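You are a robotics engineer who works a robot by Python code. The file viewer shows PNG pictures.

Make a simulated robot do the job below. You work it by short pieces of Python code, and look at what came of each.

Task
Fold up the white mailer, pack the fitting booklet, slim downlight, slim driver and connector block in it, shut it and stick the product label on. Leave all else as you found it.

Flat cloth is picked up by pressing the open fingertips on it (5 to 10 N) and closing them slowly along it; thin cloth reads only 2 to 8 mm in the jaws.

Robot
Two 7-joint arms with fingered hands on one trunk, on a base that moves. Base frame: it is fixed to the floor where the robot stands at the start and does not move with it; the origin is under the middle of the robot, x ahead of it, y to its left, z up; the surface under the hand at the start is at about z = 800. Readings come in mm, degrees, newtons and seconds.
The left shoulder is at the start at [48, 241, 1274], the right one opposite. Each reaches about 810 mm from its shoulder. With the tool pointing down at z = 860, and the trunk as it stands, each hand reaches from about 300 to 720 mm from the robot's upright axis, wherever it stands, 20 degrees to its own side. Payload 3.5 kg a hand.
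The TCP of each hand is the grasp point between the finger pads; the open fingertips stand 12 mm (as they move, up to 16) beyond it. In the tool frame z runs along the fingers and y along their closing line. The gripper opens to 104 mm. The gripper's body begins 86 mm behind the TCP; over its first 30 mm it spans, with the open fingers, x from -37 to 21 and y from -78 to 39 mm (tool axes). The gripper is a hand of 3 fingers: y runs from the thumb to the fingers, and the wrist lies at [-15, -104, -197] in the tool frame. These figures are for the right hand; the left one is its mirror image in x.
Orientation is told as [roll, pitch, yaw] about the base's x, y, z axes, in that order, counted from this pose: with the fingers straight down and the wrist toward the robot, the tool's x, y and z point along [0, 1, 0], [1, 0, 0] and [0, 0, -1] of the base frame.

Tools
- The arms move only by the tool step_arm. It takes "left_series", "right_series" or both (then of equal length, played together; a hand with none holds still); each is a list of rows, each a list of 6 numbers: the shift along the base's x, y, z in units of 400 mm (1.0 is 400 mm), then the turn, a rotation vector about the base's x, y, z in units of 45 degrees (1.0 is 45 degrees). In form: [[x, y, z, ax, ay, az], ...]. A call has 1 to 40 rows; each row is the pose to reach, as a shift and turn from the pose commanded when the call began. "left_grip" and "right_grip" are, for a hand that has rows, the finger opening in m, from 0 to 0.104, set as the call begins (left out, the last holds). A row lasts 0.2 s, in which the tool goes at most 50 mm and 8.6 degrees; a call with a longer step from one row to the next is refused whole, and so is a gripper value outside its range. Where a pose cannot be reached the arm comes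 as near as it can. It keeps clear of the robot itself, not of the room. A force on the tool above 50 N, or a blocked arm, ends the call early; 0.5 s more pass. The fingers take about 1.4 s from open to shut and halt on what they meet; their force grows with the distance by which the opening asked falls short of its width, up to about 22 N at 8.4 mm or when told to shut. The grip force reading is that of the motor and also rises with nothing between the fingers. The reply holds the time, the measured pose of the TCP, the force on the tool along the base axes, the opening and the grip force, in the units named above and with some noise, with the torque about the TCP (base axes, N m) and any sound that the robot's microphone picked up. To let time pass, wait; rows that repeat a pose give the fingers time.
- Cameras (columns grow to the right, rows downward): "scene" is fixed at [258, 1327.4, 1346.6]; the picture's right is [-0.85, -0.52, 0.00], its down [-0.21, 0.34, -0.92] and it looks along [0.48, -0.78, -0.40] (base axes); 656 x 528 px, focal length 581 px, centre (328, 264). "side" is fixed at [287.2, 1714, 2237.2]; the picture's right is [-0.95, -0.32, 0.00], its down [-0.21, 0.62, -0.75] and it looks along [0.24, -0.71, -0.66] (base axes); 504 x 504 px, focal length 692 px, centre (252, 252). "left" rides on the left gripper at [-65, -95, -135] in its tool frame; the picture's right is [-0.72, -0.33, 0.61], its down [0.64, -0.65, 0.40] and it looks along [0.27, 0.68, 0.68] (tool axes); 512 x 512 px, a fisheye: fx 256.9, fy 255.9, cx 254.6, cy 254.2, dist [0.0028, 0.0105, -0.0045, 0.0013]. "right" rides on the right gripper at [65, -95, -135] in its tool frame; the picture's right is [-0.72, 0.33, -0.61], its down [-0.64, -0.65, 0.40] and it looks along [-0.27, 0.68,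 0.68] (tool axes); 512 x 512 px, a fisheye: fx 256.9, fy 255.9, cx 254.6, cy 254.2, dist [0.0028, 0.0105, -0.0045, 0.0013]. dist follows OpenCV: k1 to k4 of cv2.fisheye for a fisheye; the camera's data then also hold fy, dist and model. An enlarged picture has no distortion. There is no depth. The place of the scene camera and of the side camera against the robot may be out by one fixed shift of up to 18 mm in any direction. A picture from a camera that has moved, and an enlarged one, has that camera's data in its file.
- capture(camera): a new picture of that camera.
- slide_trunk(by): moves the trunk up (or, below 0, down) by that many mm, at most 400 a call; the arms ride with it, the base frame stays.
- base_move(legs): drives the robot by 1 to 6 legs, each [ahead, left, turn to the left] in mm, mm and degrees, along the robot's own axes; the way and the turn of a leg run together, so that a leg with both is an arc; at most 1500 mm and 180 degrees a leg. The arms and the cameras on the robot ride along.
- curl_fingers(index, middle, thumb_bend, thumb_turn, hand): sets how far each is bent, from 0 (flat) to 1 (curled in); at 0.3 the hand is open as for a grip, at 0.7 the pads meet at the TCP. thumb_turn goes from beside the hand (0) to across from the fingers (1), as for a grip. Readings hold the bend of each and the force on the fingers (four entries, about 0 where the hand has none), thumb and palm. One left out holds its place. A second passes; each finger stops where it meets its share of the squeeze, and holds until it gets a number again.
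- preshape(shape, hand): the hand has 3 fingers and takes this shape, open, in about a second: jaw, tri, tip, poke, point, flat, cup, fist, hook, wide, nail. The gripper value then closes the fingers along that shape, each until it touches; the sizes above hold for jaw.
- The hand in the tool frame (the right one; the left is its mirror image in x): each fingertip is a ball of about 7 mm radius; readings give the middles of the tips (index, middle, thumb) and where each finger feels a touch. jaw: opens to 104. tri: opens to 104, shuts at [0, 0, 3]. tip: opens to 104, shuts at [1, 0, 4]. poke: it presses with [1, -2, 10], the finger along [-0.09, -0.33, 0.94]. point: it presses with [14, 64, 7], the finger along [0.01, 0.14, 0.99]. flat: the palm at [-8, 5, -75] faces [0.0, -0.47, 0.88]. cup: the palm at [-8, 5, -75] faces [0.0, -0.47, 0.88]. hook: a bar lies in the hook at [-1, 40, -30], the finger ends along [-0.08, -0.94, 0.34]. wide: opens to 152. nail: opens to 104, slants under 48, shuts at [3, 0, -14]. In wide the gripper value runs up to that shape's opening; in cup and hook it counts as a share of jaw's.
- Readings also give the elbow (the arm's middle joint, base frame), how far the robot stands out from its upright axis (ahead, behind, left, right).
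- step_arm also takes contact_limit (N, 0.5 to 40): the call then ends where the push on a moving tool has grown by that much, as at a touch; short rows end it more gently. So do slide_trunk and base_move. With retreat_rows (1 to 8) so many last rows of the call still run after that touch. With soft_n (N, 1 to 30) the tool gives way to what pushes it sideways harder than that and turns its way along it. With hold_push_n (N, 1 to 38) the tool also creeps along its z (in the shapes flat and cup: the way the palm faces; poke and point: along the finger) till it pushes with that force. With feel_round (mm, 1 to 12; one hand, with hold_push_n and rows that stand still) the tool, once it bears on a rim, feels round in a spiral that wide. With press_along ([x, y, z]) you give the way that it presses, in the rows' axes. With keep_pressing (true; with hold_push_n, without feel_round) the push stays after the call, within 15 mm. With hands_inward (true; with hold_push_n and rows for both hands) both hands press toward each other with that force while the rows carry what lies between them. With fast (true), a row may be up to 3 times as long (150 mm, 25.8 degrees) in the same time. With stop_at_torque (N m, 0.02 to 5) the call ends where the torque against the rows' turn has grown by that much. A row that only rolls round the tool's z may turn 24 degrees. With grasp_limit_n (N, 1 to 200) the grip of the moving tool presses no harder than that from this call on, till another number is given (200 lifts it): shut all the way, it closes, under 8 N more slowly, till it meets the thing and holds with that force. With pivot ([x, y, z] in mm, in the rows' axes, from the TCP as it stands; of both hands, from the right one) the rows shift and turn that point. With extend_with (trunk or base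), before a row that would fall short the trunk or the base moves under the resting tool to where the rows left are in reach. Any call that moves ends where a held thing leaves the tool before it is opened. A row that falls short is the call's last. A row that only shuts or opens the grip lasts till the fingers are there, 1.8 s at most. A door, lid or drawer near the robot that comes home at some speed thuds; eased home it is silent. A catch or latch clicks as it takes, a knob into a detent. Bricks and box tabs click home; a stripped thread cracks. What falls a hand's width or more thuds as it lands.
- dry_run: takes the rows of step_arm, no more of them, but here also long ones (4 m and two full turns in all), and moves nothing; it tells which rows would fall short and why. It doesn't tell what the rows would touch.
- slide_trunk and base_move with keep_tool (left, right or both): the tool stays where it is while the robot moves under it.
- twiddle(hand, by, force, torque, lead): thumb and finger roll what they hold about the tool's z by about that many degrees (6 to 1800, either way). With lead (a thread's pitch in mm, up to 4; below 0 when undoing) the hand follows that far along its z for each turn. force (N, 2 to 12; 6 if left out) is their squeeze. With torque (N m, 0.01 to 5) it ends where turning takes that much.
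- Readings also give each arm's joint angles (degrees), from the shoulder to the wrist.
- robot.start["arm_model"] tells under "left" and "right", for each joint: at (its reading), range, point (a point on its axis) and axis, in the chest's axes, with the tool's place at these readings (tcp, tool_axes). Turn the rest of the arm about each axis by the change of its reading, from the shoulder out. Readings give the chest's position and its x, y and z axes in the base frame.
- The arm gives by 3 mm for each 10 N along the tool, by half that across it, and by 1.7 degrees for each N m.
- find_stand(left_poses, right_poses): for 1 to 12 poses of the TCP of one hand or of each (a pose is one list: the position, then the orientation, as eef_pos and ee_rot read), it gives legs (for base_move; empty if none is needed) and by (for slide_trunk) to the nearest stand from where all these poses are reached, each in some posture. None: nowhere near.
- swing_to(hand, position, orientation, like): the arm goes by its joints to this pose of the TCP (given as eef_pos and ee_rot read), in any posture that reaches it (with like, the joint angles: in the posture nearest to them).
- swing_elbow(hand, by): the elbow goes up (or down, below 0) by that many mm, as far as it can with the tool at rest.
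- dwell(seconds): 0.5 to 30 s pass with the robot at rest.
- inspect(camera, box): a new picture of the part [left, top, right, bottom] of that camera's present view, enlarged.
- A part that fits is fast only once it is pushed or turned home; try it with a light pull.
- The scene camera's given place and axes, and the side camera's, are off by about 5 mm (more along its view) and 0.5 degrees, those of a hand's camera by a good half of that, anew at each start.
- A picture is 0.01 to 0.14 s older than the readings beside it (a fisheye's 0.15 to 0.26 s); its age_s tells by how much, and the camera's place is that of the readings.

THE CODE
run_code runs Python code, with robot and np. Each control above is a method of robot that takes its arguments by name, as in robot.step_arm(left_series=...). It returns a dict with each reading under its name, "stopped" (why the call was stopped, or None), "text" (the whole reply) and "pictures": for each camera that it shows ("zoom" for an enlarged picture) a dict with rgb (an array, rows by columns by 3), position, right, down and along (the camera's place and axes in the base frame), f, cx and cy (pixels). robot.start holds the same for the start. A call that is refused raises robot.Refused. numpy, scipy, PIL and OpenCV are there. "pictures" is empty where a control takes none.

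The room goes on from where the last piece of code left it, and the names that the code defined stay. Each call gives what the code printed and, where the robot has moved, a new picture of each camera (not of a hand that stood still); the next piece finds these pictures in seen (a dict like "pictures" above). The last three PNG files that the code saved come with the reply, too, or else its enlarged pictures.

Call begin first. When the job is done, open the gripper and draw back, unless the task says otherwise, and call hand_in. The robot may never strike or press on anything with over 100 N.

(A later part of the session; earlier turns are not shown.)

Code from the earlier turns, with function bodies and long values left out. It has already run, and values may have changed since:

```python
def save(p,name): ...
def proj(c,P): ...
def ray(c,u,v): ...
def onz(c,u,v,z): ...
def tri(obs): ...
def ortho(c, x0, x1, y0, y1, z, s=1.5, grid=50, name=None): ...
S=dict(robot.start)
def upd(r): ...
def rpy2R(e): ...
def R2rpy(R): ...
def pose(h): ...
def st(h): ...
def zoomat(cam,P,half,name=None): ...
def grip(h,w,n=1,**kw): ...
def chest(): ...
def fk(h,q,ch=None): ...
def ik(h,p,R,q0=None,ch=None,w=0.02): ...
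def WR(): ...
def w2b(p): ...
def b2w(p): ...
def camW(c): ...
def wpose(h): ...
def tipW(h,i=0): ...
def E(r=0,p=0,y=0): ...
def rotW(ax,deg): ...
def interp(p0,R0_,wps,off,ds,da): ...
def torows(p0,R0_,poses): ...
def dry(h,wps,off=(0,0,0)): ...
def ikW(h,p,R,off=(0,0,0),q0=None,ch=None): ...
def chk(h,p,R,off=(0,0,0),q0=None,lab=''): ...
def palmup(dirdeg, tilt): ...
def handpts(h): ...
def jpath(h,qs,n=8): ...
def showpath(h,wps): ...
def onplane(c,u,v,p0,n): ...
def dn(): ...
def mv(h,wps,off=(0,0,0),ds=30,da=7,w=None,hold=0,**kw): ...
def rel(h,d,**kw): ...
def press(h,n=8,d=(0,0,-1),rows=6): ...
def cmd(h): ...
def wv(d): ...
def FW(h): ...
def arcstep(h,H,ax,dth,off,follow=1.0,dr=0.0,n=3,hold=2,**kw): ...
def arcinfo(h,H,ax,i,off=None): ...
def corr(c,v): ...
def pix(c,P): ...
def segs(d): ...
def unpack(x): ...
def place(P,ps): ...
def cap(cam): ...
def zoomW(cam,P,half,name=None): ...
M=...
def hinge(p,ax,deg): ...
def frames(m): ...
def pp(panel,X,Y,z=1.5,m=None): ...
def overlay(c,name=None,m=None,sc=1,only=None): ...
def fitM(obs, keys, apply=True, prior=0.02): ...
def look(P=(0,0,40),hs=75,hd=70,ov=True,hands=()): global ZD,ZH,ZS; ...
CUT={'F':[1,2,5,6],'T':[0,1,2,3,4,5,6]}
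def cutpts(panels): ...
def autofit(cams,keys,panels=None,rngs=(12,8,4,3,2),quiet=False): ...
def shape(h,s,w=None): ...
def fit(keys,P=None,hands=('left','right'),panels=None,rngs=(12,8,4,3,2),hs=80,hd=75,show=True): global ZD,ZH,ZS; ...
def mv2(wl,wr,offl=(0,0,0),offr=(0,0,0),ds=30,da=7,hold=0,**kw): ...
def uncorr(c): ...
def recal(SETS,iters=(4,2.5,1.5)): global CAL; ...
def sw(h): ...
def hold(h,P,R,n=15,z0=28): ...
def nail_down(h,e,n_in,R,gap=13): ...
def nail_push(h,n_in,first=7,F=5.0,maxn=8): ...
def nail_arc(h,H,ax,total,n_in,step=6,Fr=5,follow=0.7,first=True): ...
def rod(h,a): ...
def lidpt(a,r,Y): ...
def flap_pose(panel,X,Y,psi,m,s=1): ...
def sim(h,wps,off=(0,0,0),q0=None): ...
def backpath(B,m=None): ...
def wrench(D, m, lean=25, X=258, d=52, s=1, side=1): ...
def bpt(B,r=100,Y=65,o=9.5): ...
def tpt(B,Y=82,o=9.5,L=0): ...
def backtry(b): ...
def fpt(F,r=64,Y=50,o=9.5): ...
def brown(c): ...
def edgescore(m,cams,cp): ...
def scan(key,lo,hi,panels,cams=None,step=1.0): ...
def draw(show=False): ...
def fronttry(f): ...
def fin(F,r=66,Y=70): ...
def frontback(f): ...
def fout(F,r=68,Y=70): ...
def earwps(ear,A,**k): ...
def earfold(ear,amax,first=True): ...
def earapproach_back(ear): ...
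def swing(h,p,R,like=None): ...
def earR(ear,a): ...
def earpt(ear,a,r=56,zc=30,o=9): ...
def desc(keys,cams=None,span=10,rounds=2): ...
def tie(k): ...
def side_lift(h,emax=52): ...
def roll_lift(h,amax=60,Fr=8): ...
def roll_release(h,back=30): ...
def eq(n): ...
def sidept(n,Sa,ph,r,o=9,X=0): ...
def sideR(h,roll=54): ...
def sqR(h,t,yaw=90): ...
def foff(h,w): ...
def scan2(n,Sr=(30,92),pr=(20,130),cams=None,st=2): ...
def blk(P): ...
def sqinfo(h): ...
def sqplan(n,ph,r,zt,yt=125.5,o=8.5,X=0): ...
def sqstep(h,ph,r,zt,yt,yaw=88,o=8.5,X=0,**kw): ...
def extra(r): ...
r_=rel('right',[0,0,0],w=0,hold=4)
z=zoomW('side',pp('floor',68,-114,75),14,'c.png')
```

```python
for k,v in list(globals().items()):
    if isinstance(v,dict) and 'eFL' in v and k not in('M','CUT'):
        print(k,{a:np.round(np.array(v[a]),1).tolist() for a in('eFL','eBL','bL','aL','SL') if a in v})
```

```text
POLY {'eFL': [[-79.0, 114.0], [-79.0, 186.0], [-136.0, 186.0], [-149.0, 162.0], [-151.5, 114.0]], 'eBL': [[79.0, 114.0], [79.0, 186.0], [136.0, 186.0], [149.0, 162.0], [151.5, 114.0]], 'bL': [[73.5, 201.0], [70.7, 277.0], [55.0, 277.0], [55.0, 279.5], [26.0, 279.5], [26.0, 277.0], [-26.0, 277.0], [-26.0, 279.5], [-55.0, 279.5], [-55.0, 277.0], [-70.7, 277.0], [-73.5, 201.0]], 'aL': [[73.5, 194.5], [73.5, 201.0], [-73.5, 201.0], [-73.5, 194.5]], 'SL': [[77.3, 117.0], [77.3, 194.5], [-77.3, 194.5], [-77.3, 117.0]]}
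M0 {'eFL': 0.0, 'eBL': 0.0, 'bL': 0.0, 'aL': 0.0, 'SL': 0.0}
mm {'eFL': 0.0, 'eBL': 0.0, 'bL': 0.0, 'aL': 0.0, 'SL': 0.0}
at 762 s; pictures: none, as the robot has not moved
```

```python
M.update(aR=70,bR=110)
rel('left',[0,0,7],ds=3)
b=pp('floor',-48,-112.5,84); t=tipW('left',0); print(b,t)
rel('left',[0,b[1]-t[1],0],hold=2)
r_=rel('left',[0,0,-14],ds=2,contact_limit=2); sw('left')
r_=rel('right',[0,0,0],w=0,hold=3,grasp_limit_n=5); print(extra(r_)); sqinfo('right')
for k in range(5):
    r_=rel('left',[0,0,-1.3],hold=2); print(extra(r_),FW('left').round(1),blk(tipW('left',0)).round(1),blk(tipW('left',1)).round(1)); sqinfo('right')
    if FW('left')[2]>13: break
z=zoomW('scene',pp('floor',0,-110,40),30,'a.png')
z=zoomW('right',pp('floor',-55,-114,80),60,'b.png')
z=zoomW('side',pp('floor',0,-110,40),42,'c.png')
```

```text
[-100.1552575  -118.60222161   84.        ] [-107.65092603 -125.89760921   95.27568624]
STOP: stopped in row 5 (left hand): the force on the tool changed by as much as was asked; the commanded pose now li
left [-104.5, -111.1, 90.8] rpy [0.1, -28.7, -44.9] F [-0.5, -0.8, 0.0] w 0.0 tips [[-107.7, -117.3, 88.0], [-93.3, -106.9, 88.9], [-103.3, -108.5, 88.8]] ff [0.0, 0.0, 0.0, 0.0] q [34, 11, -60, 113, 3, -54, 28] elb [-334.0, 272.0, 119.0]
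[]
  idx [  -4.3 -105.8   30.6] mid [  13.  -105.2   31.2] th [   1.3 -127.1   30.4] F [0.4 0.9 0.8] w 5.8 ff [3.5, 1.8, 5.1, 0.0]
[] [0.6 1.5 2.3] [ -56.7 -108.5   86. ] [ -39.6 -101.2   87.3]
  idx [  -4.4 -105.8   30.6] mid [  12.1 -106.4   30.8] th [   1.2 -127.1   30.4] F [-0.6  0.3  0.2] w 5.8 ff [3.4, 1.6, 5.6, 0.0]
[] [0.5 0.9 4.6] [ -56.1 -108.9   87.7] [ -39.7 -100.9   89.2]
  idx [  -4.3 -105.8   30.6] mid [  13.6 -105.9   30.7] th [   1.2 -127.1   30.4] F [ 0.1  0.1 -0.4] w 5.8 ff [3.4, 1.7, 5.3, 0.0]
[] [-0.9  0.9  5.8] [ -56.1 -108.8   87.6] [ -39.7 -100.9   89.1]
  idx [  -4.3 -105.8   30.6] mid [  13.6 -105.9   30.7] th [   1.2 -127.1   30.4] F [-0.3  0.4  0.2] w 5.8 ff [3.3, 1.8, 5.3, 0.0]
[] [-0.5  0.1  5.8] [ -56.1 -108.8   88.2] [ -39.8 -100.8   89. ]
  idx [  -4.4 -105.8   30.6] mid [  13.5 -106.    30.7] th [   1.1 -127.1   30.4] F [1.1 0.2 0.4] w 5.8 ff [3.5, 1.6, 5.4, 0.0]
[] [0.7 2.7 9.5] [ -56.1 -108.8   88. ] [ -39.8 -100.8   88.9]
  idx [  -4.4 -105.8   30.6] mid [  13.5 -106.    30.8] th [   1.1 -127.1   30.4] F [ 0.5 -1.2 -0.5] w 5.8 ff [3.4, 1.6, 5.3, 0.0]
at 773 s; pictures: scene, left, side, a.png, b.png, c.png
```

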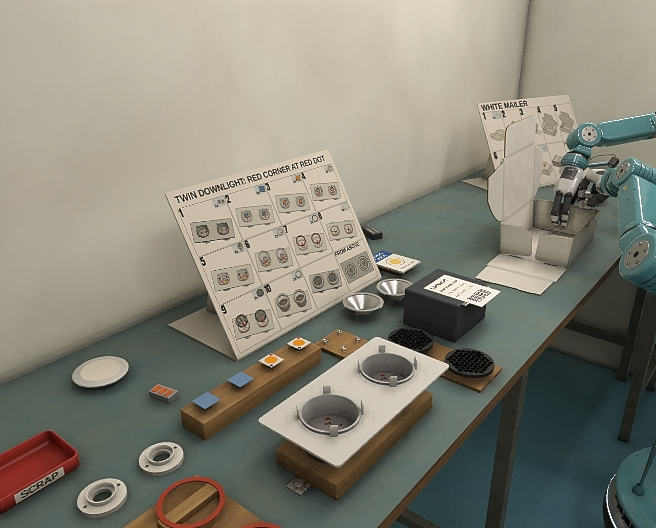

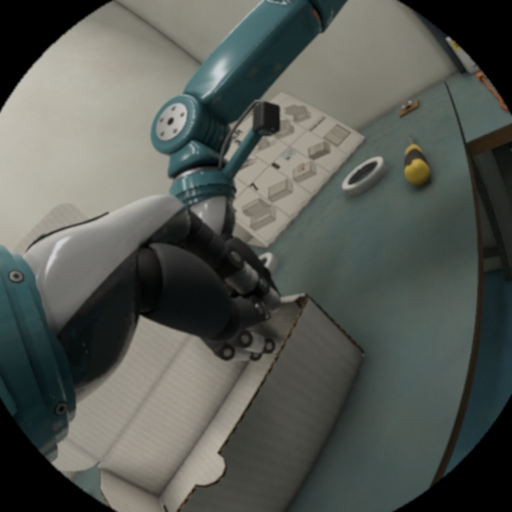

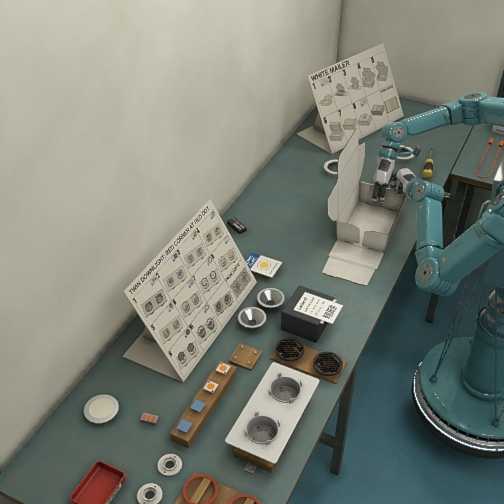

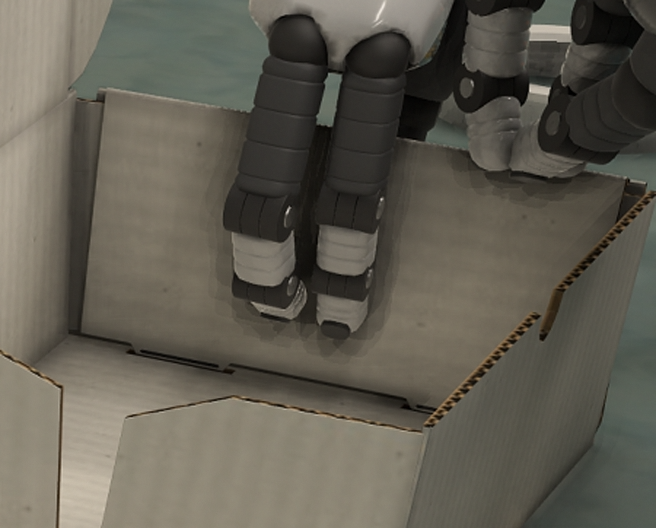

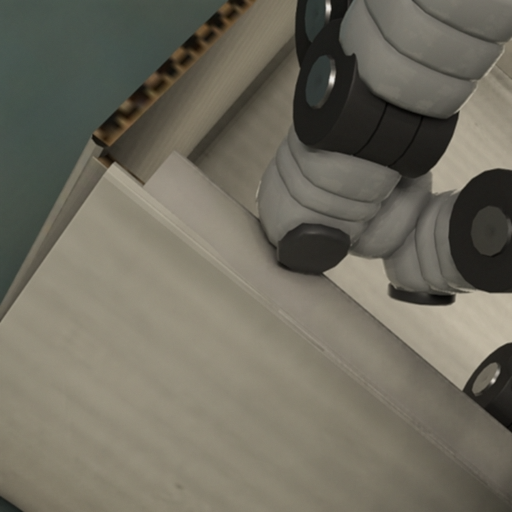

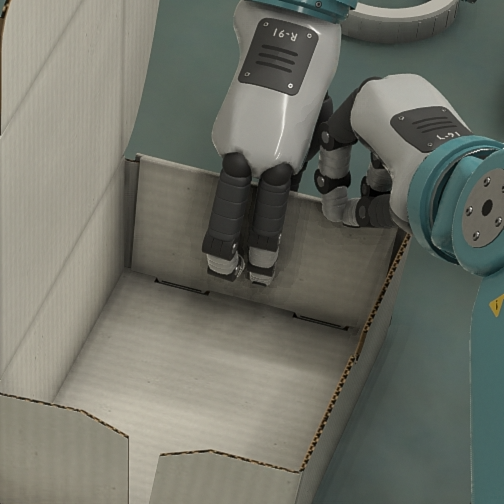

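```python
h='right'
for w,dy in[(11,1.5),(15,2),(19,2),(23,2)]:
    r_=rel(h,[0,dy,0],w=w,hold=3); print(extra(r_),FW('left').round(1)); sqinfo(h)
z=zoomW('scene',pp('floor',0,-110,40),30,'a.png')
z=zoomW('side',pp('floor',0,-110,40),42,'c.png')
```

```text
[] [0.1 0.5 9.3]
  idx [  -5.8 -101.6   32.2] mid [  11.8 -100.9   32.5] th [  -1.  -127.9   32.1] F [ 0.3  0.3 -0.2] w 13.0 ff [0.5, 0.1, 0.6, 0.0]
[] [-0.6  0.9  9.4]
  idx [ -3.9 -97.6  31.4] mid [ 13.5 -97.7  31. ] th [  -0.2 -127.3   31.5] F [-0.2 -0.4  0.3] w 16.0 ff [0.1, 0.4, 0.8, 0.0]
[] [-0.1  0.2  8.4]
  idx [ -1.4 -92.1  30.5] mid [ 14.8 -93.6  29.9] th [   3.1 -128.6   31. ] F [-0.8 -0.4  0.7] w 19.0 ff [0.0, 0.2, 1.1, 0.0]
[] [-0.6  1.1  8.5]
  idx [ -2.4 -94.1  30.6] mid [ 14.3 -93.3  29.3] th [   2.7 -128.2   29.4] F [-0.8 -3.2  1.1] w 22.3 ff [0.4, 0.0, 3.0, 0.0]
at 780 s; pictures: scene, right, side, a.png, c.png
```

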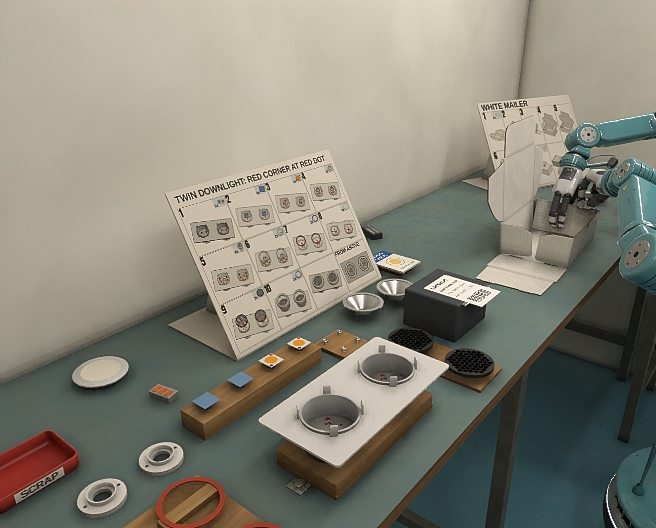

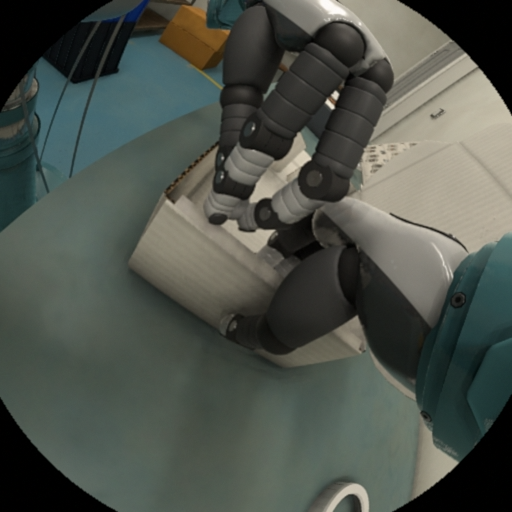

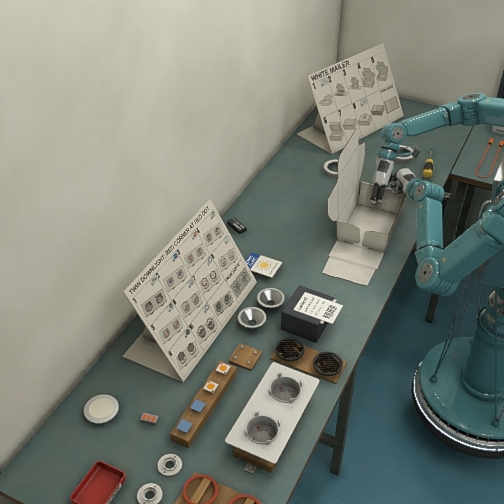

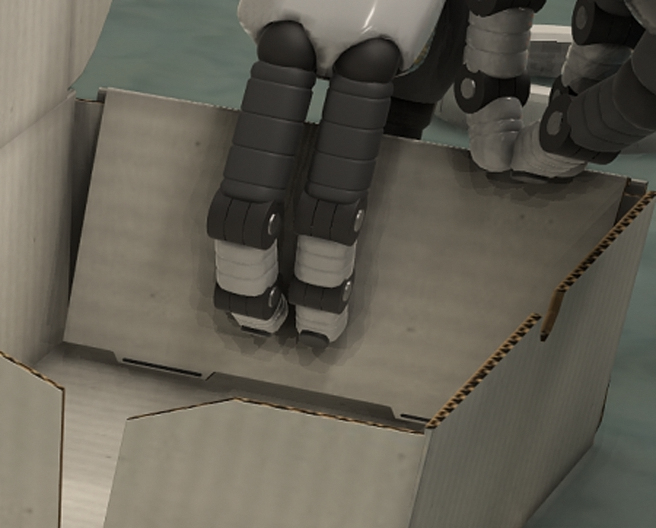

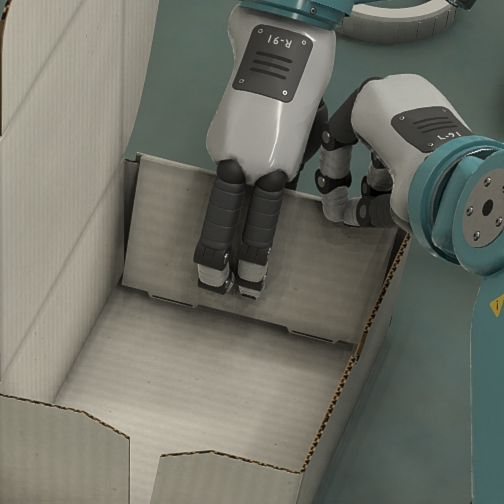

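```python
zA=zoomW('scene',pp('floor',50,-100,5),11); zB=zoomW('side',pp('floor',50,-100,5),12)
zC=zoomW('scene',pp('floor',70,-112,78),11); zD=zoomW('side',pp('floor',70,-112,78),12)
save(np.hstack([zA['rgb'][:504],zB['rgb']]),'a.png'); save(np.hstack([zC['rgb'][:504],zD['rgb']]),'b.png')
zE=zoomW('right',pp('floor',-72,-114,78),25,'c.png')
```

```text
at 783 s; pictures: a.png, b.png, c.png
```

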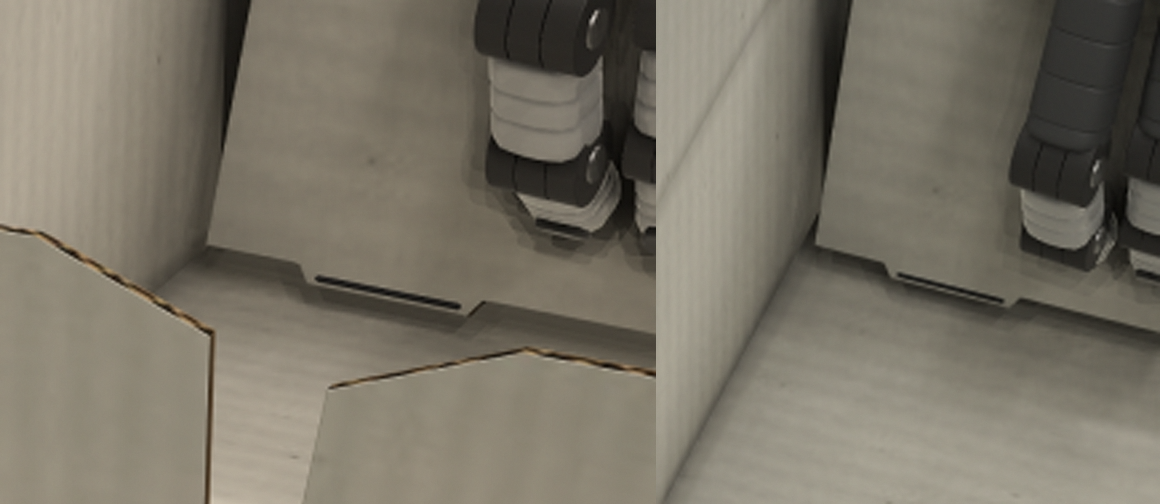

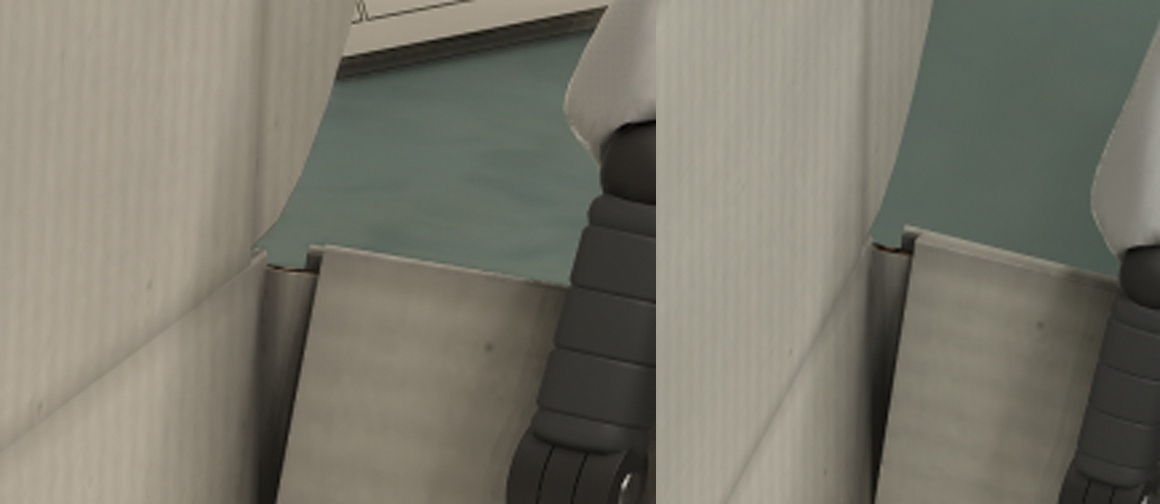

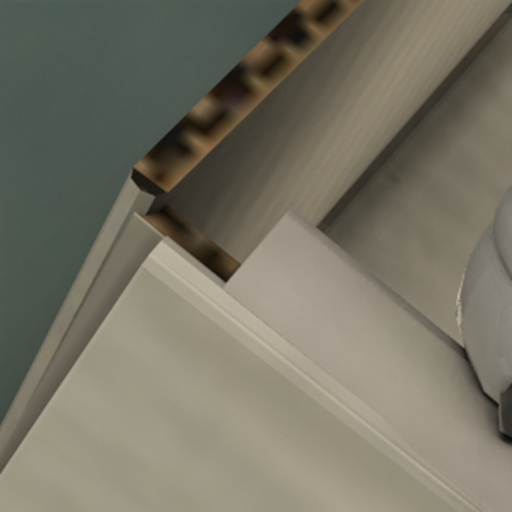

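```python
zF=zoomW('left',pp('floor',-73,-114,79),22,'a.png')
o=ortho
for nm,c,u,v in[('scene',zA,208,245),('side',zB,817-656,243)]: print(nm)
p,e=tri([(zA,208,245),(zB,817-656,243)]); print('bottom corner',blk(p).round(1),e)
p,e=tri([(zA,305,282),(zB,891-656,277)]); print('tab corner',blk(p).round(1),e)
p,e=tri([(zC,325,247),(zD,917-656,238)]); print('top corner',blk(p).round(1),e)
p,e=tri([(zC,310,247),(zD,905-656,227)]); print('wall corner',blk(p).round(1),e)
```

```text
scene
side
bottom corner [ 69.2 -91.8   9.4] [0.17867896499013977, 0.1786789649900402]
tab corner [ 52.1 -89.5   7.3] [0.28685356578640336, 0.2868535657864789]
top corner [  72.6 -113.9   82.3] [0.09488812878160371, 0.09488812878158115]
wall corner [  76.7 -119.8   80.1] [0.0597105628592314, 0.05971056285927647]
at 785 s; pictures: a.png
```

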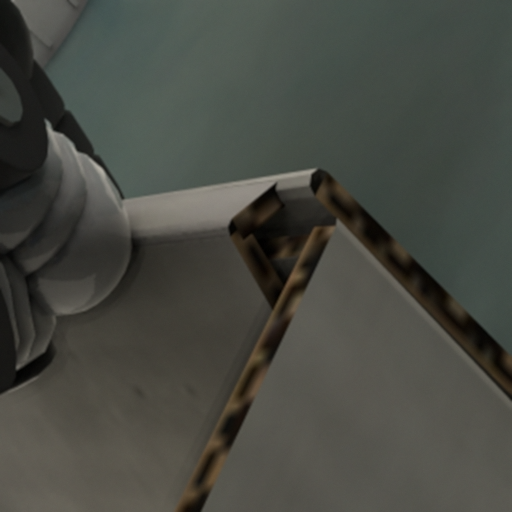

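```python
nx=frames(M)['floor'][:3,0]
for nm,X,u,v in[('strip outer top',-73.5,277,184),('strip inner top',-73.5,230,226),('strip outer bot',-73.5,283,205),('strip inner bot',-73.5,245,235),('panel face',-73.5,272,303),('wall top',-77.3,317,171),('wall out',-77.3,330,176),('wall in',-77.3,312,188),('wall low out',-77.3,511,350),('F top',-82.5,335,226),('F top2',-82.5,200,511)]:
    print(nm,blk(onplane(zF,u,v,pp('floor',X,0),nx)).round(1))
```

```text
strip outer top [ -73.5 -119.7   80.6]
strip inner top [ -73.5 -113.6   82.8]
strip outer bot [ -73.5 -118.6   79.1]
strip inner bot [ -73.5 -113.9   81.1]
panel face [ -73.5 -111.    75.9]
wall top [ -77.3 -121.    80.2]
wall out [ -77.3 -121.5   78.8]
wall in [ -77.3 -119.4   79.9]
wall low out [ -77.3 -121.7   54.5]
F top [ -82.5 -114.9   79.9]
F top2 [-82.5 -89.2  79.9]
at 785 s; pictures: none, as the robot has not moved
```

```python
r_=rel('right',[0,-5,0],w=13,hold=3,grasp_limit_n=200); sqinfo('right')
rel('left',[0,0,9],ds=3)
t=blk(tipW('left',0)); print(t)
rel('left',[0,-113.0-t[1],0],hold=2); print(blk(tipW('left',0)))
r_=rel('left',[0,0,-14],ds=2,contact_limit=2); sw('left')
for k in range(10):
    r_=rel('left',[0,0,-1.6],hold=2); print(extra(r_),FW('left').round(1),blk(tipW('left',0)).round(1),blk(tipW('left',1)).round(1),[S['right_finger forces'][i] for i in(0,1,4)])
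    if FW('left')[2]>24: break
z=zoomW('scene',pp('floor',0,-110,40),30,'b.png')
zF=zoomW('left',pp('floor',-73,-114,79),22,'a.png')
```

```text
STOP: stopped in row 4 (right hand): the held thing left the tool; the commanded pose is now the measured one
  idx [ -2.6 -97.5  31.8] mid [ 15.4 -97.9  30.7] th [   0.9 -125.9   31.7] F [ 0.2  1.5 -0.3] w 13.0 ff [0.0, 0.7, 0.0, 0.0]
STOP: stopped in row 1 (right hand): the held thing left the tool; the commanded pose is now the measured one
[ -54.54066359 -109.58463918   88.12080488]
[ -56.97732178 -113.48506757   87.15425712]
STOP: stopped in row 2 (left hand): the force on the tool changed by as much as was asked; the commanded pose now li
left [-105.1, -114.4, 90.7] rpy [0.1, -29.1, -44.9] F [-0.3, -0.3, 0.9] w 0.0 tips [[-109.1, -120.1, 87.3], [-93.2, -111.4, 89.2], [-102.6, -112.2, 89.1]] ff [0.0, 0.0, 0.0, 0.0] q [34, 10, -60, 112, 2, -53, 28] elb [-337.0, 270.0, 121.0]
[] [-0.7  0.2  3. ] [ -57.  -113.7   87.2] [ -40.7 -105.7   89.1] [0.0, 0.6, 1.3]
[] [-0.1 -0.   4.5] [ -57.1 -113.6   87.1] [ -40.8 -105.6   89. ] [0.0, 0.8, 1.3]
[] [-0.4  0.9  6.4] [ -57.1 -113.6   87. ] [ -40.8 -105.7   88.9] [0.1, 0.7, 1.9]
[] [-0.7  2.5  9.7] [ -57.1 -113.4   86.7] [ -40.8 -105.5   88.6] [0.0, 0.6, 1.5]
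[] [ 0.9  2.1 11.3] [ -58.2 -113.8   88.3] [ -42.  -105.9   90.2] [0.0, 0.5, 2.1]
[] [-0.   1.  12.6] [ -58.3 -113.7   87.9] [ -42.1 -105.8   89.8] [0.2, 0.9, 1.6]
[] [-0.6  1.9 14.9] [ -58.5 -114.2   87.8] [ -42.2 -106.3   89.7] [0.0, 1.1, 1.9]
[] [ 0.9  3.3 17. ] [ -58.1 -113.4   87.2] [ -41.8 -105.5   89.2] [0.0, 0.7, 2.5]
[] [ 0.9  3.2 18.3] [ -57.6 -114.5   88.2] [ -41.9 -105.5   89.1] [0.0, 0.7, 2.6]
[] [-0.7  3.1 21.6] [ -57.6 -114.3   88.1] [ -41.9 -105.3   89. ] [0.0, 0.6, 2.8]
at 802 s; pictures: scene, right, left, side, b.png, a.png
```

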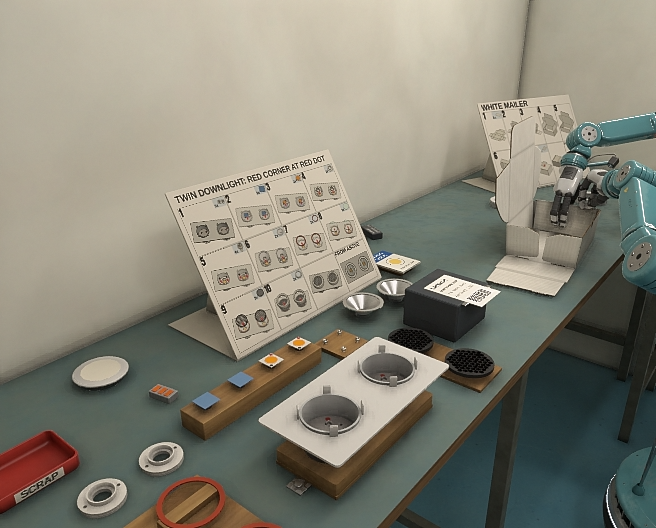

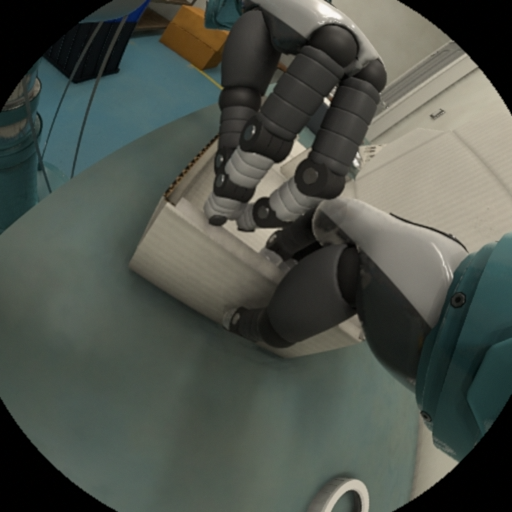

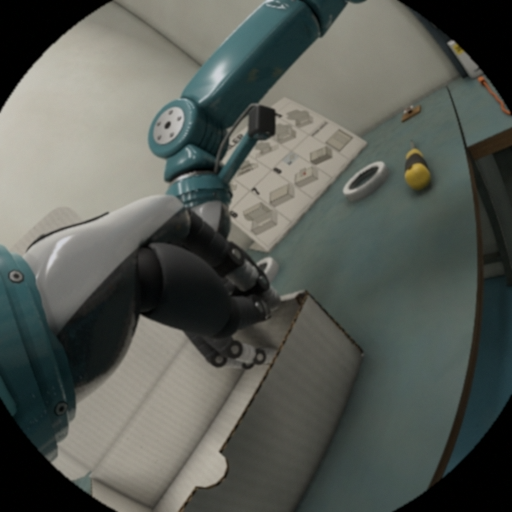

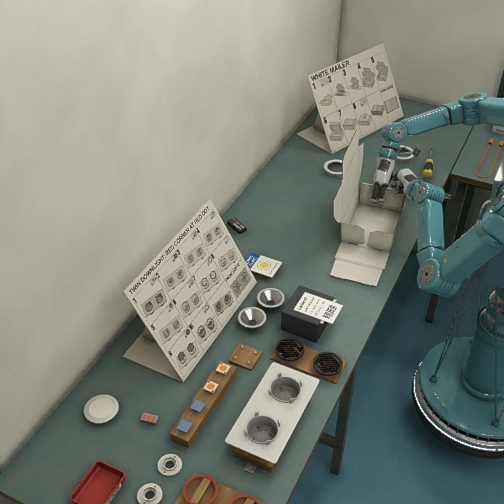

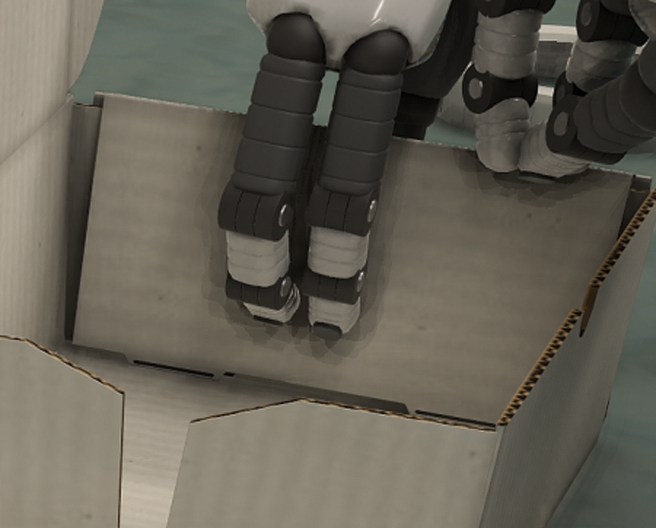

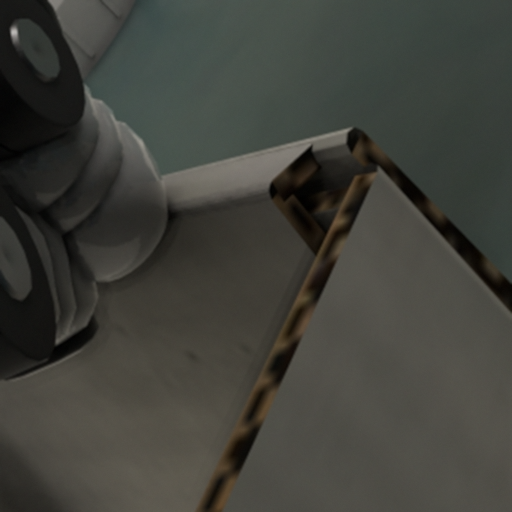

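```python
M['yaw']+=5; M['x']-=9
fit(['x','y','yaw'],P=(-70,20,30),hs=75,hd=60,panels=['SL','bL','eFL','eBL','F'],rngs=(20,14,8,5,3,2))
desc(['F','B','L','eFL','eBL'],cams=[ZS,ZD],span=6); draw(True)
nx=frames(M)['floor'][:3,0]
for nm,X,u,v in[('strip outer top',-73.5,313,149),('strip inner top',-73.5,272,190),('panel face',-73.5,315,255),('wall top',-77.3,355,130),('wall low out',-77.3,511,283),('F top',-82.5,378,171),('F top2',-82.5,222,511)]:
    print(nm,blk(onplane(zF,u,v,pp('floor',X,0),nx)).round(1))
sqinfo('right'); sqinfo('left')
```

```text
{'x': -65.5, 'y': -8.4, 'yaw': 6.7} [75, 65, 1, 0] med 0.59
{'F': 86.2, 'B': 84.6, 'L': -0.5, 'eFL': 86.2, 'eBL': 92.0}
strip outer top [ -73.5 -116.4   79.2]
strip inner top [ -73.5 -110.3   81. ]
panel face [ -73.5 -108.6   74.6]
wall top [ -77.3 -118.1   78.7]
wall low out [ -77.3 -118.3   57.7]
F top [ -82.5 -112.6   78.5]
F top2 [-82.5 -80.8  78.9]
  idx [ -0.9 -95.2  32.2] mid [ 16.4 -96.7  32.7] th [   1.9 -123.4   32.9] F [ 0.9 -2.2 -0.2] w 12.2 ff [0.0, 0.6, 2.8, 0.0]
  idx [ -57.  -106.6   88.1] mid [-40.8 -98.6  89. ] th [-50.2 -98.3  88.8] F [-0.7  3.1 21.6] w 0.0 ff [32.7, 0.0, 0.0, 0.0]
at 805 s; pictures: a.png, b.png, c.png
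```

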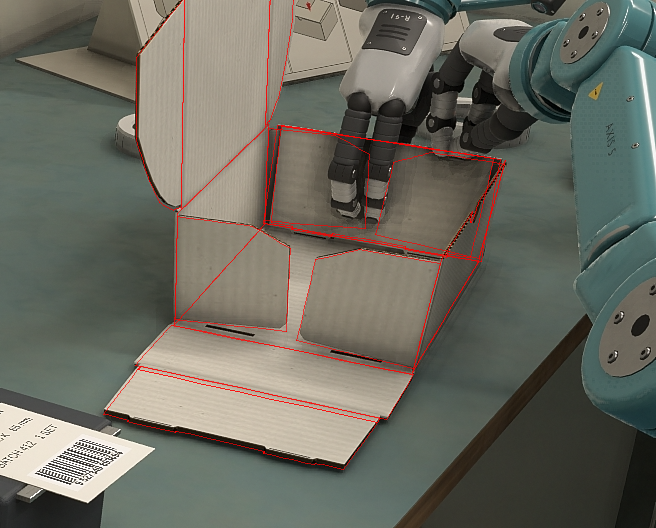

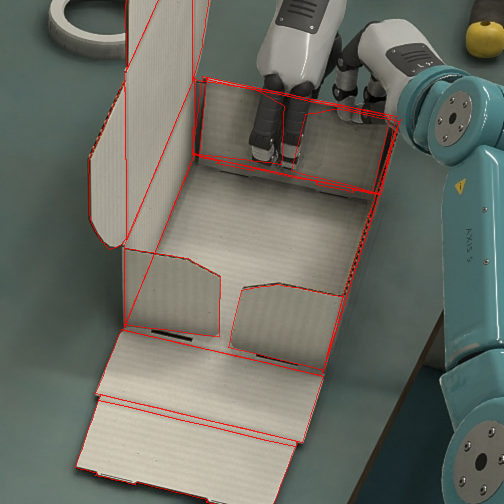

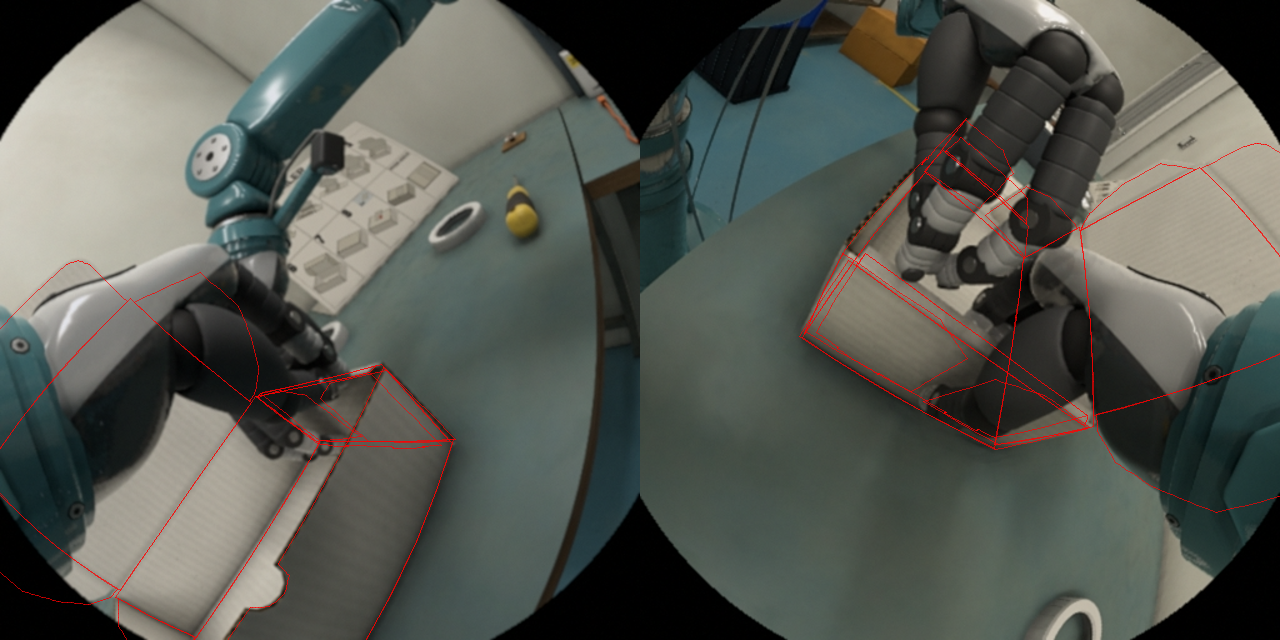

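```python
h='right'
for ph,r,zt in[(173,49,31),(179,50,30)]:
    r_=sqstep(h,ph,r,zt,126.0,yaw=90,X=4); print(extra(r_),FW('left').round(1))
r_=rel(h,[0,0,0],w=0,hold=5); print(extra(r_),FW('left').round(1)); sqinfo(h)
z=zoomW('scene',pp('floor',0,-110,40),30,'b.png')
zF=zoomW('left',pp('floor',-73,-114,79),22,'a.png')
z=zoomW('side',pp('floor',0,-110,10),25,'c.png')
```

```text
173 tilt 1.5 w 14.9  idx [ -2.9 -95.7  30.3] mid [ 15.  -95.6  30.5] th [   3.7 -124.8   31.1] F [-0.6  0.6 -0.3] w 13.3 ff [0.1, 0.2, 0.0, 0.1]
[] [-1.4  2.4 21.1]
179 tilt -1.8 w 9.9  idx [ -3.  -99.   29.9] mid [ 13.2 -98.   28.7] th [   1.6 -123.7   31.9] F [-1.1  2.7  2.8] w 12.2 ff [6.4, 4.3, 7.4, 0.0]
[] [-0.9  1.5 21. ]
[] [-1.1  1.6 21.3]
  idx [  -5.4 -100.7   29.5] mid [ 13.3 -99.7  28.3] th [   0.9 -122.3   30.1] F [-0.4  3.   2.3] w 11.4 ff [12.3, 7.9, 17.3, 0.0]
at 812 s; pictures: scene, right, side, b.png, a.png, c.png
```

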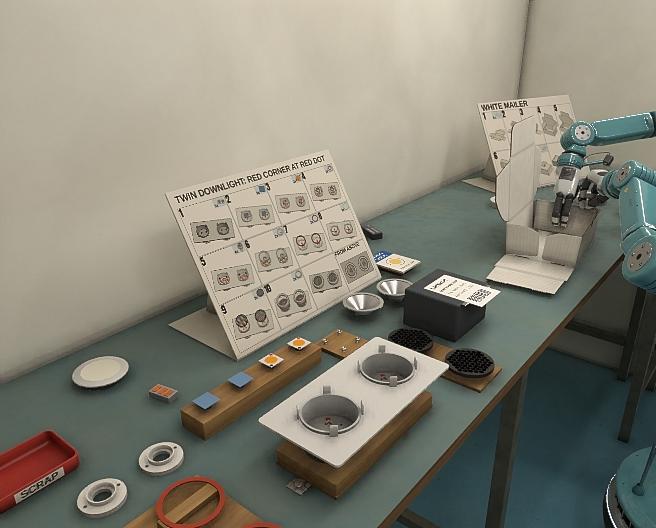

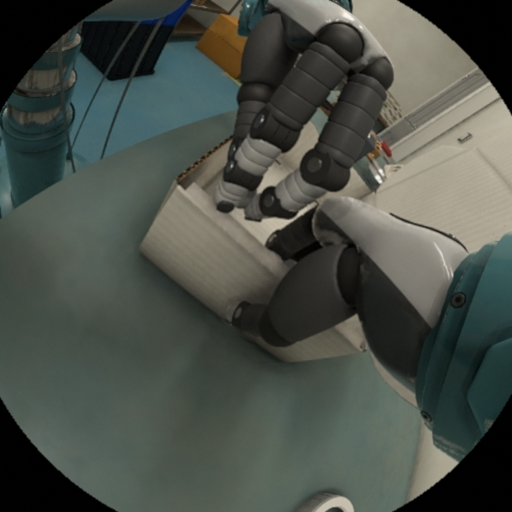

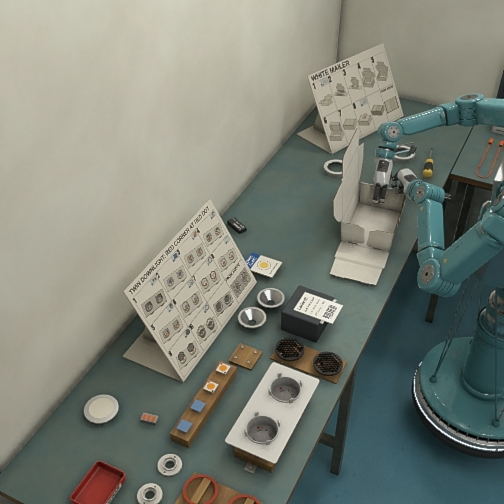

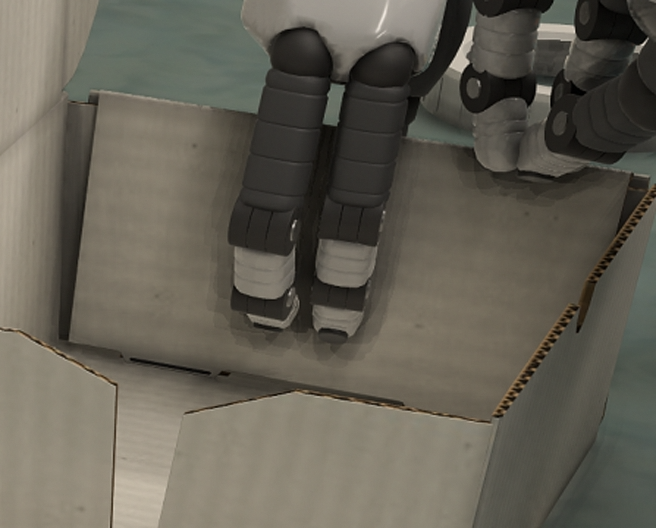

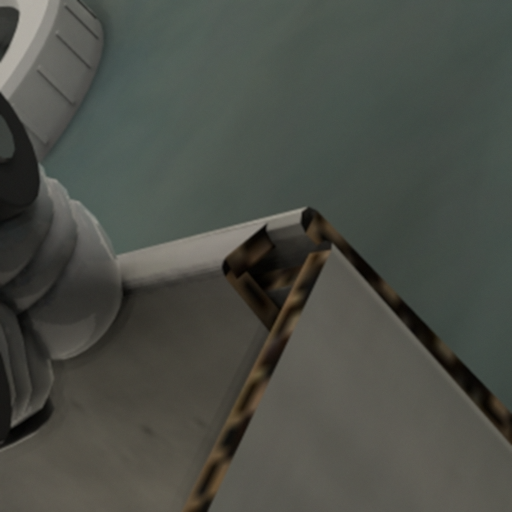

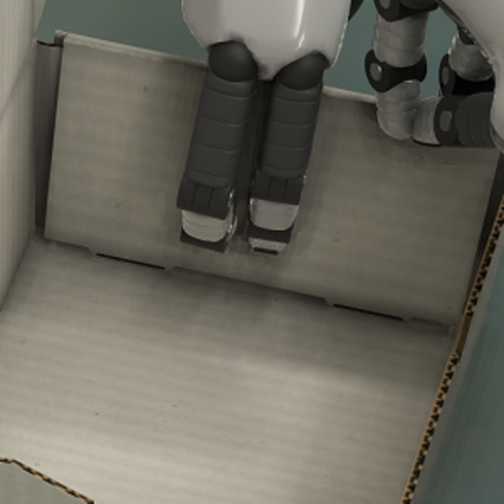

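```python
for k in range(6):
    r_=rel('left',[0,0,2.2],hold=2); print(extra(r_),FW('left').round(1),blk(tipW('left',0)).round(1),end=''); sqinfo('right')
    if FW('left')[2]<5: break
z=zoomW('scene',pp('floor',0,-110,40),30,'b.png')
zF=zoomW('left',pp('floor',-73,-114,79),22,'a.png')
z=zoomW('side',pp('floor',0,-110,10),25,'c.png')
```

```text
[] [-1.5  1.5 19.1] [ -56.7 -107.    87.6]  idx [  -4.  -102.8   29.7] mid [  14.3 -101.3   30.2] th [   2.  -122.1   31.2] F [-0.9  2.5  0.7] w 11.0 ff [11.3, 7.0, 16.3, 0.0]
[] [ 0.3  2.2 14.6] [ -56.6 -106.4   87.2]  idx [  -2.9 -104.1   29. ] mid [  14.2 -103.5   30.6] th [   1.9 -121.6   31.9] F [-3.   0.7  1.4] w 10.0 ff [11.3, 6.9, 17.0, 0.1]
[] [-1.9  1.3 10.8] [ -57.2 -105.5   88.1]  idx [  -3.  -103.9   29. ] mid [  14.1 -103.4   30.6] th [   1.8 -121.4   31.9] F [-2.4  1.7  0.5] w 9.9 ff [11.4, 6.7, 16.8, 0.0]
[] [-1.3  0.2  9.1] [ -56.5 -104.7   87.5]  idx [  -2.8 -103.9   29. ] mid [  14.3 -103.3   30.6] th [   2.  -121.4   31.9] F [-3.4  1.6  2.6] w 9.9 ff [11.5, 6.9, 16.8, 0.1]
[] [0.6 1.8 5.6] [ -56.3 -104.6   87.7]  idx [  -2.6 -104.1   29. ] mid [  14.5 -103.5   30.6] th [   2.2 -121.6   31.9] F [-2.8  0.5  1.8] w 9.9 ff [11.3, 6.6, 17.2, 0.0]
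[] [1.4 1.  2.4] [ -56.3 -104.4   87.9]  idx [  -1.6 -104.5   29.2] mid [  15.6 -103.9   30.8] th [   3.2 -122.    32.1] F [-2.   0.6  1.1] w 9.9 ff [11.5, 6.6, 17.0, 0.0]
at 819 s; pictures: scene, side, b.png, a.png, c.png
```

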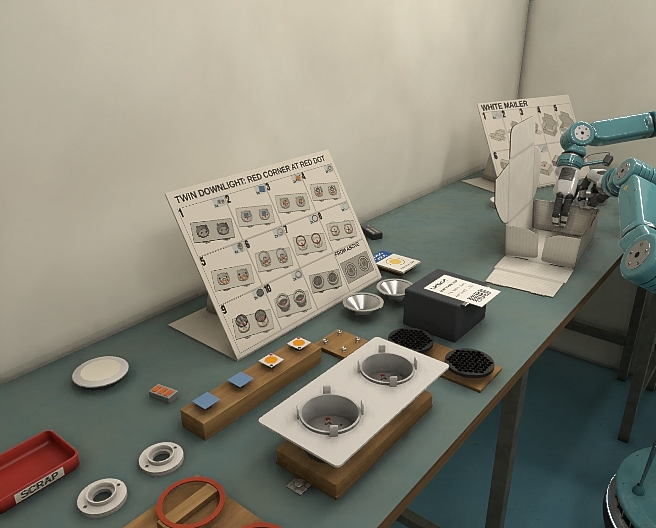

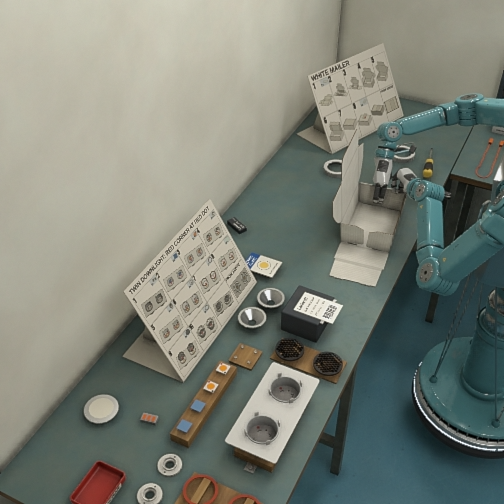

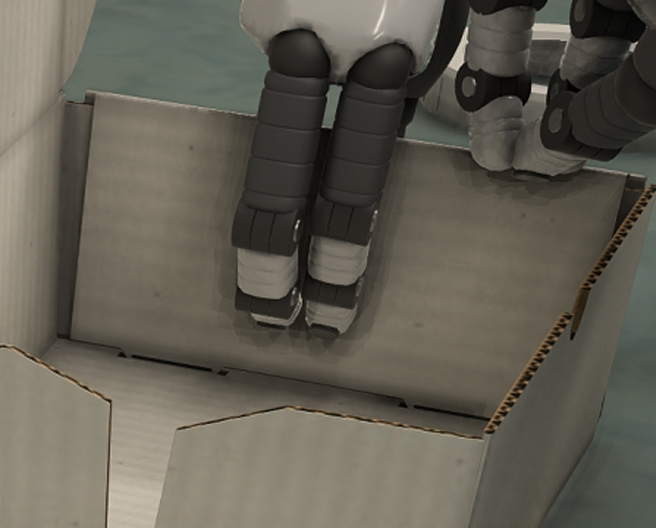

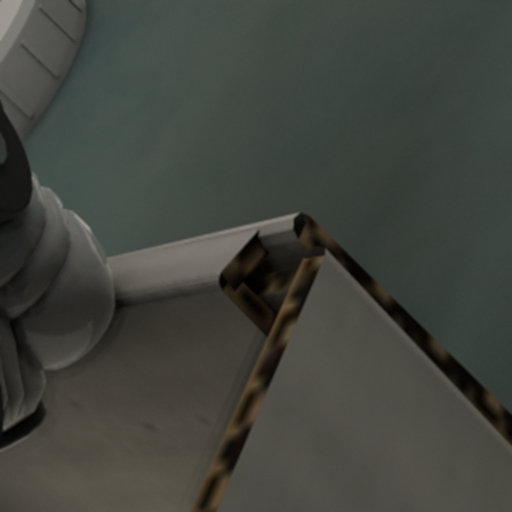

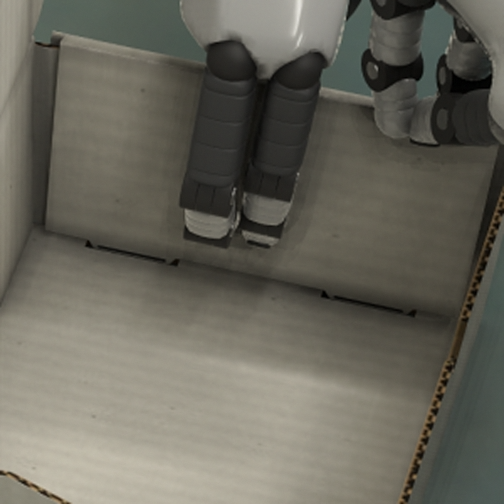

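```python
r_=rel('left',[0,-2,0],hold=1)
for k in range(7):
    r_=rel('left',[0,0,-2.0],hold=2); print(extra(r_),FW('left').round(1),blk(tipW('left',0)).round(1),end=''); sqinfo('right')
    if FW('left')[2]>16: break
r_=rel('right',[0,2,0],w=17,hold=4); print(extra(r_)); sqinfo('right')
r_=rel('right',[0,1,0],w=22,hold=4); print(extra(r_)); sqinfo('right')
z=zoomW('scene',pp('floor',0,-110,40),30,'b.png')
z=zoomW('side',pp('floor',0,-110,10),25,'c.png')
```

```text
[] [-0.3  2.2  5.5] [ -55.9 -107.6   88.4]  idx [  -1.8 -104.5   29. ] mid [  15.3 -104.6   29.8] th [   4.  -122.4   31.5] F [-0.8 -0.2  2.2] w 9.9 ff [11.4, 6.3, 18.1, 0.0]
[] [-0.   1.7  9.2] [ -56.  -107.2   88.3]  idx [  -1.8 -104.4   29. ] mid [  15.3 -104.5   29.8] th [   4.  -122.3   31.5] F [-1.  -0.5  4. ] w 9.9 ff [11.3, 6.3, 18.2, 0.0]
[] [ 0.9  2.7 11.2] [ -56.8 -108.2   87.8]  idx [  -1.8 -104.6   29. ] mid [  15.3 -104.7   29.8] th [   4.  -122.5   31.5] F [-0.3 -2.   2. ] w 9.5 ff [11.1, 6.0, 18.7, 0.0]
[] [ 0.3  2.3 14.1] [ -56.6 -107.7   87.6]  idx [  -1.9 -104.7   29. ] mid [  15.2 -104.8   29.8] th [   3.9 -122.6   31.5] F [ 0.5 -3.   1.8] w 9.5 ff [10.9, 6.1, 18.9, 0.0]
[] [-0.4  2.2 16.9] [ -56.8 -107.3   87.4]  idx [  -0.8 -105.1   29.6] mid [  15.1 -104.5   29.8] th [   3.9 -122.3   31.5] F [ 0.2 -1.7  2. ] w 9.3 ff [10.4, 6.1, 18.0, 0.0]
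  >> heard: click, click
['heard: click, click']
  idx [  -1.8 -101.7   30.3] mid [  15.1 -100.4   29.9] th [   3.4 -126.9   31.6] F [ 0.4  0.9 -0.4] w 17.5 ff [0.0, 0.1, 0.6, 0.0]
[]
  idx [ -2.4 -91.5  29.3] mid [ 15.  -91.4  28.6] th [   4.1 -129.    31.2] F [ 0.6 -0.1  0. ] w 23.0 ff [0.0, 0.0, 0.0, 0.0]
at 829 s; pictures: scene, right, side, b.png, c.png
```

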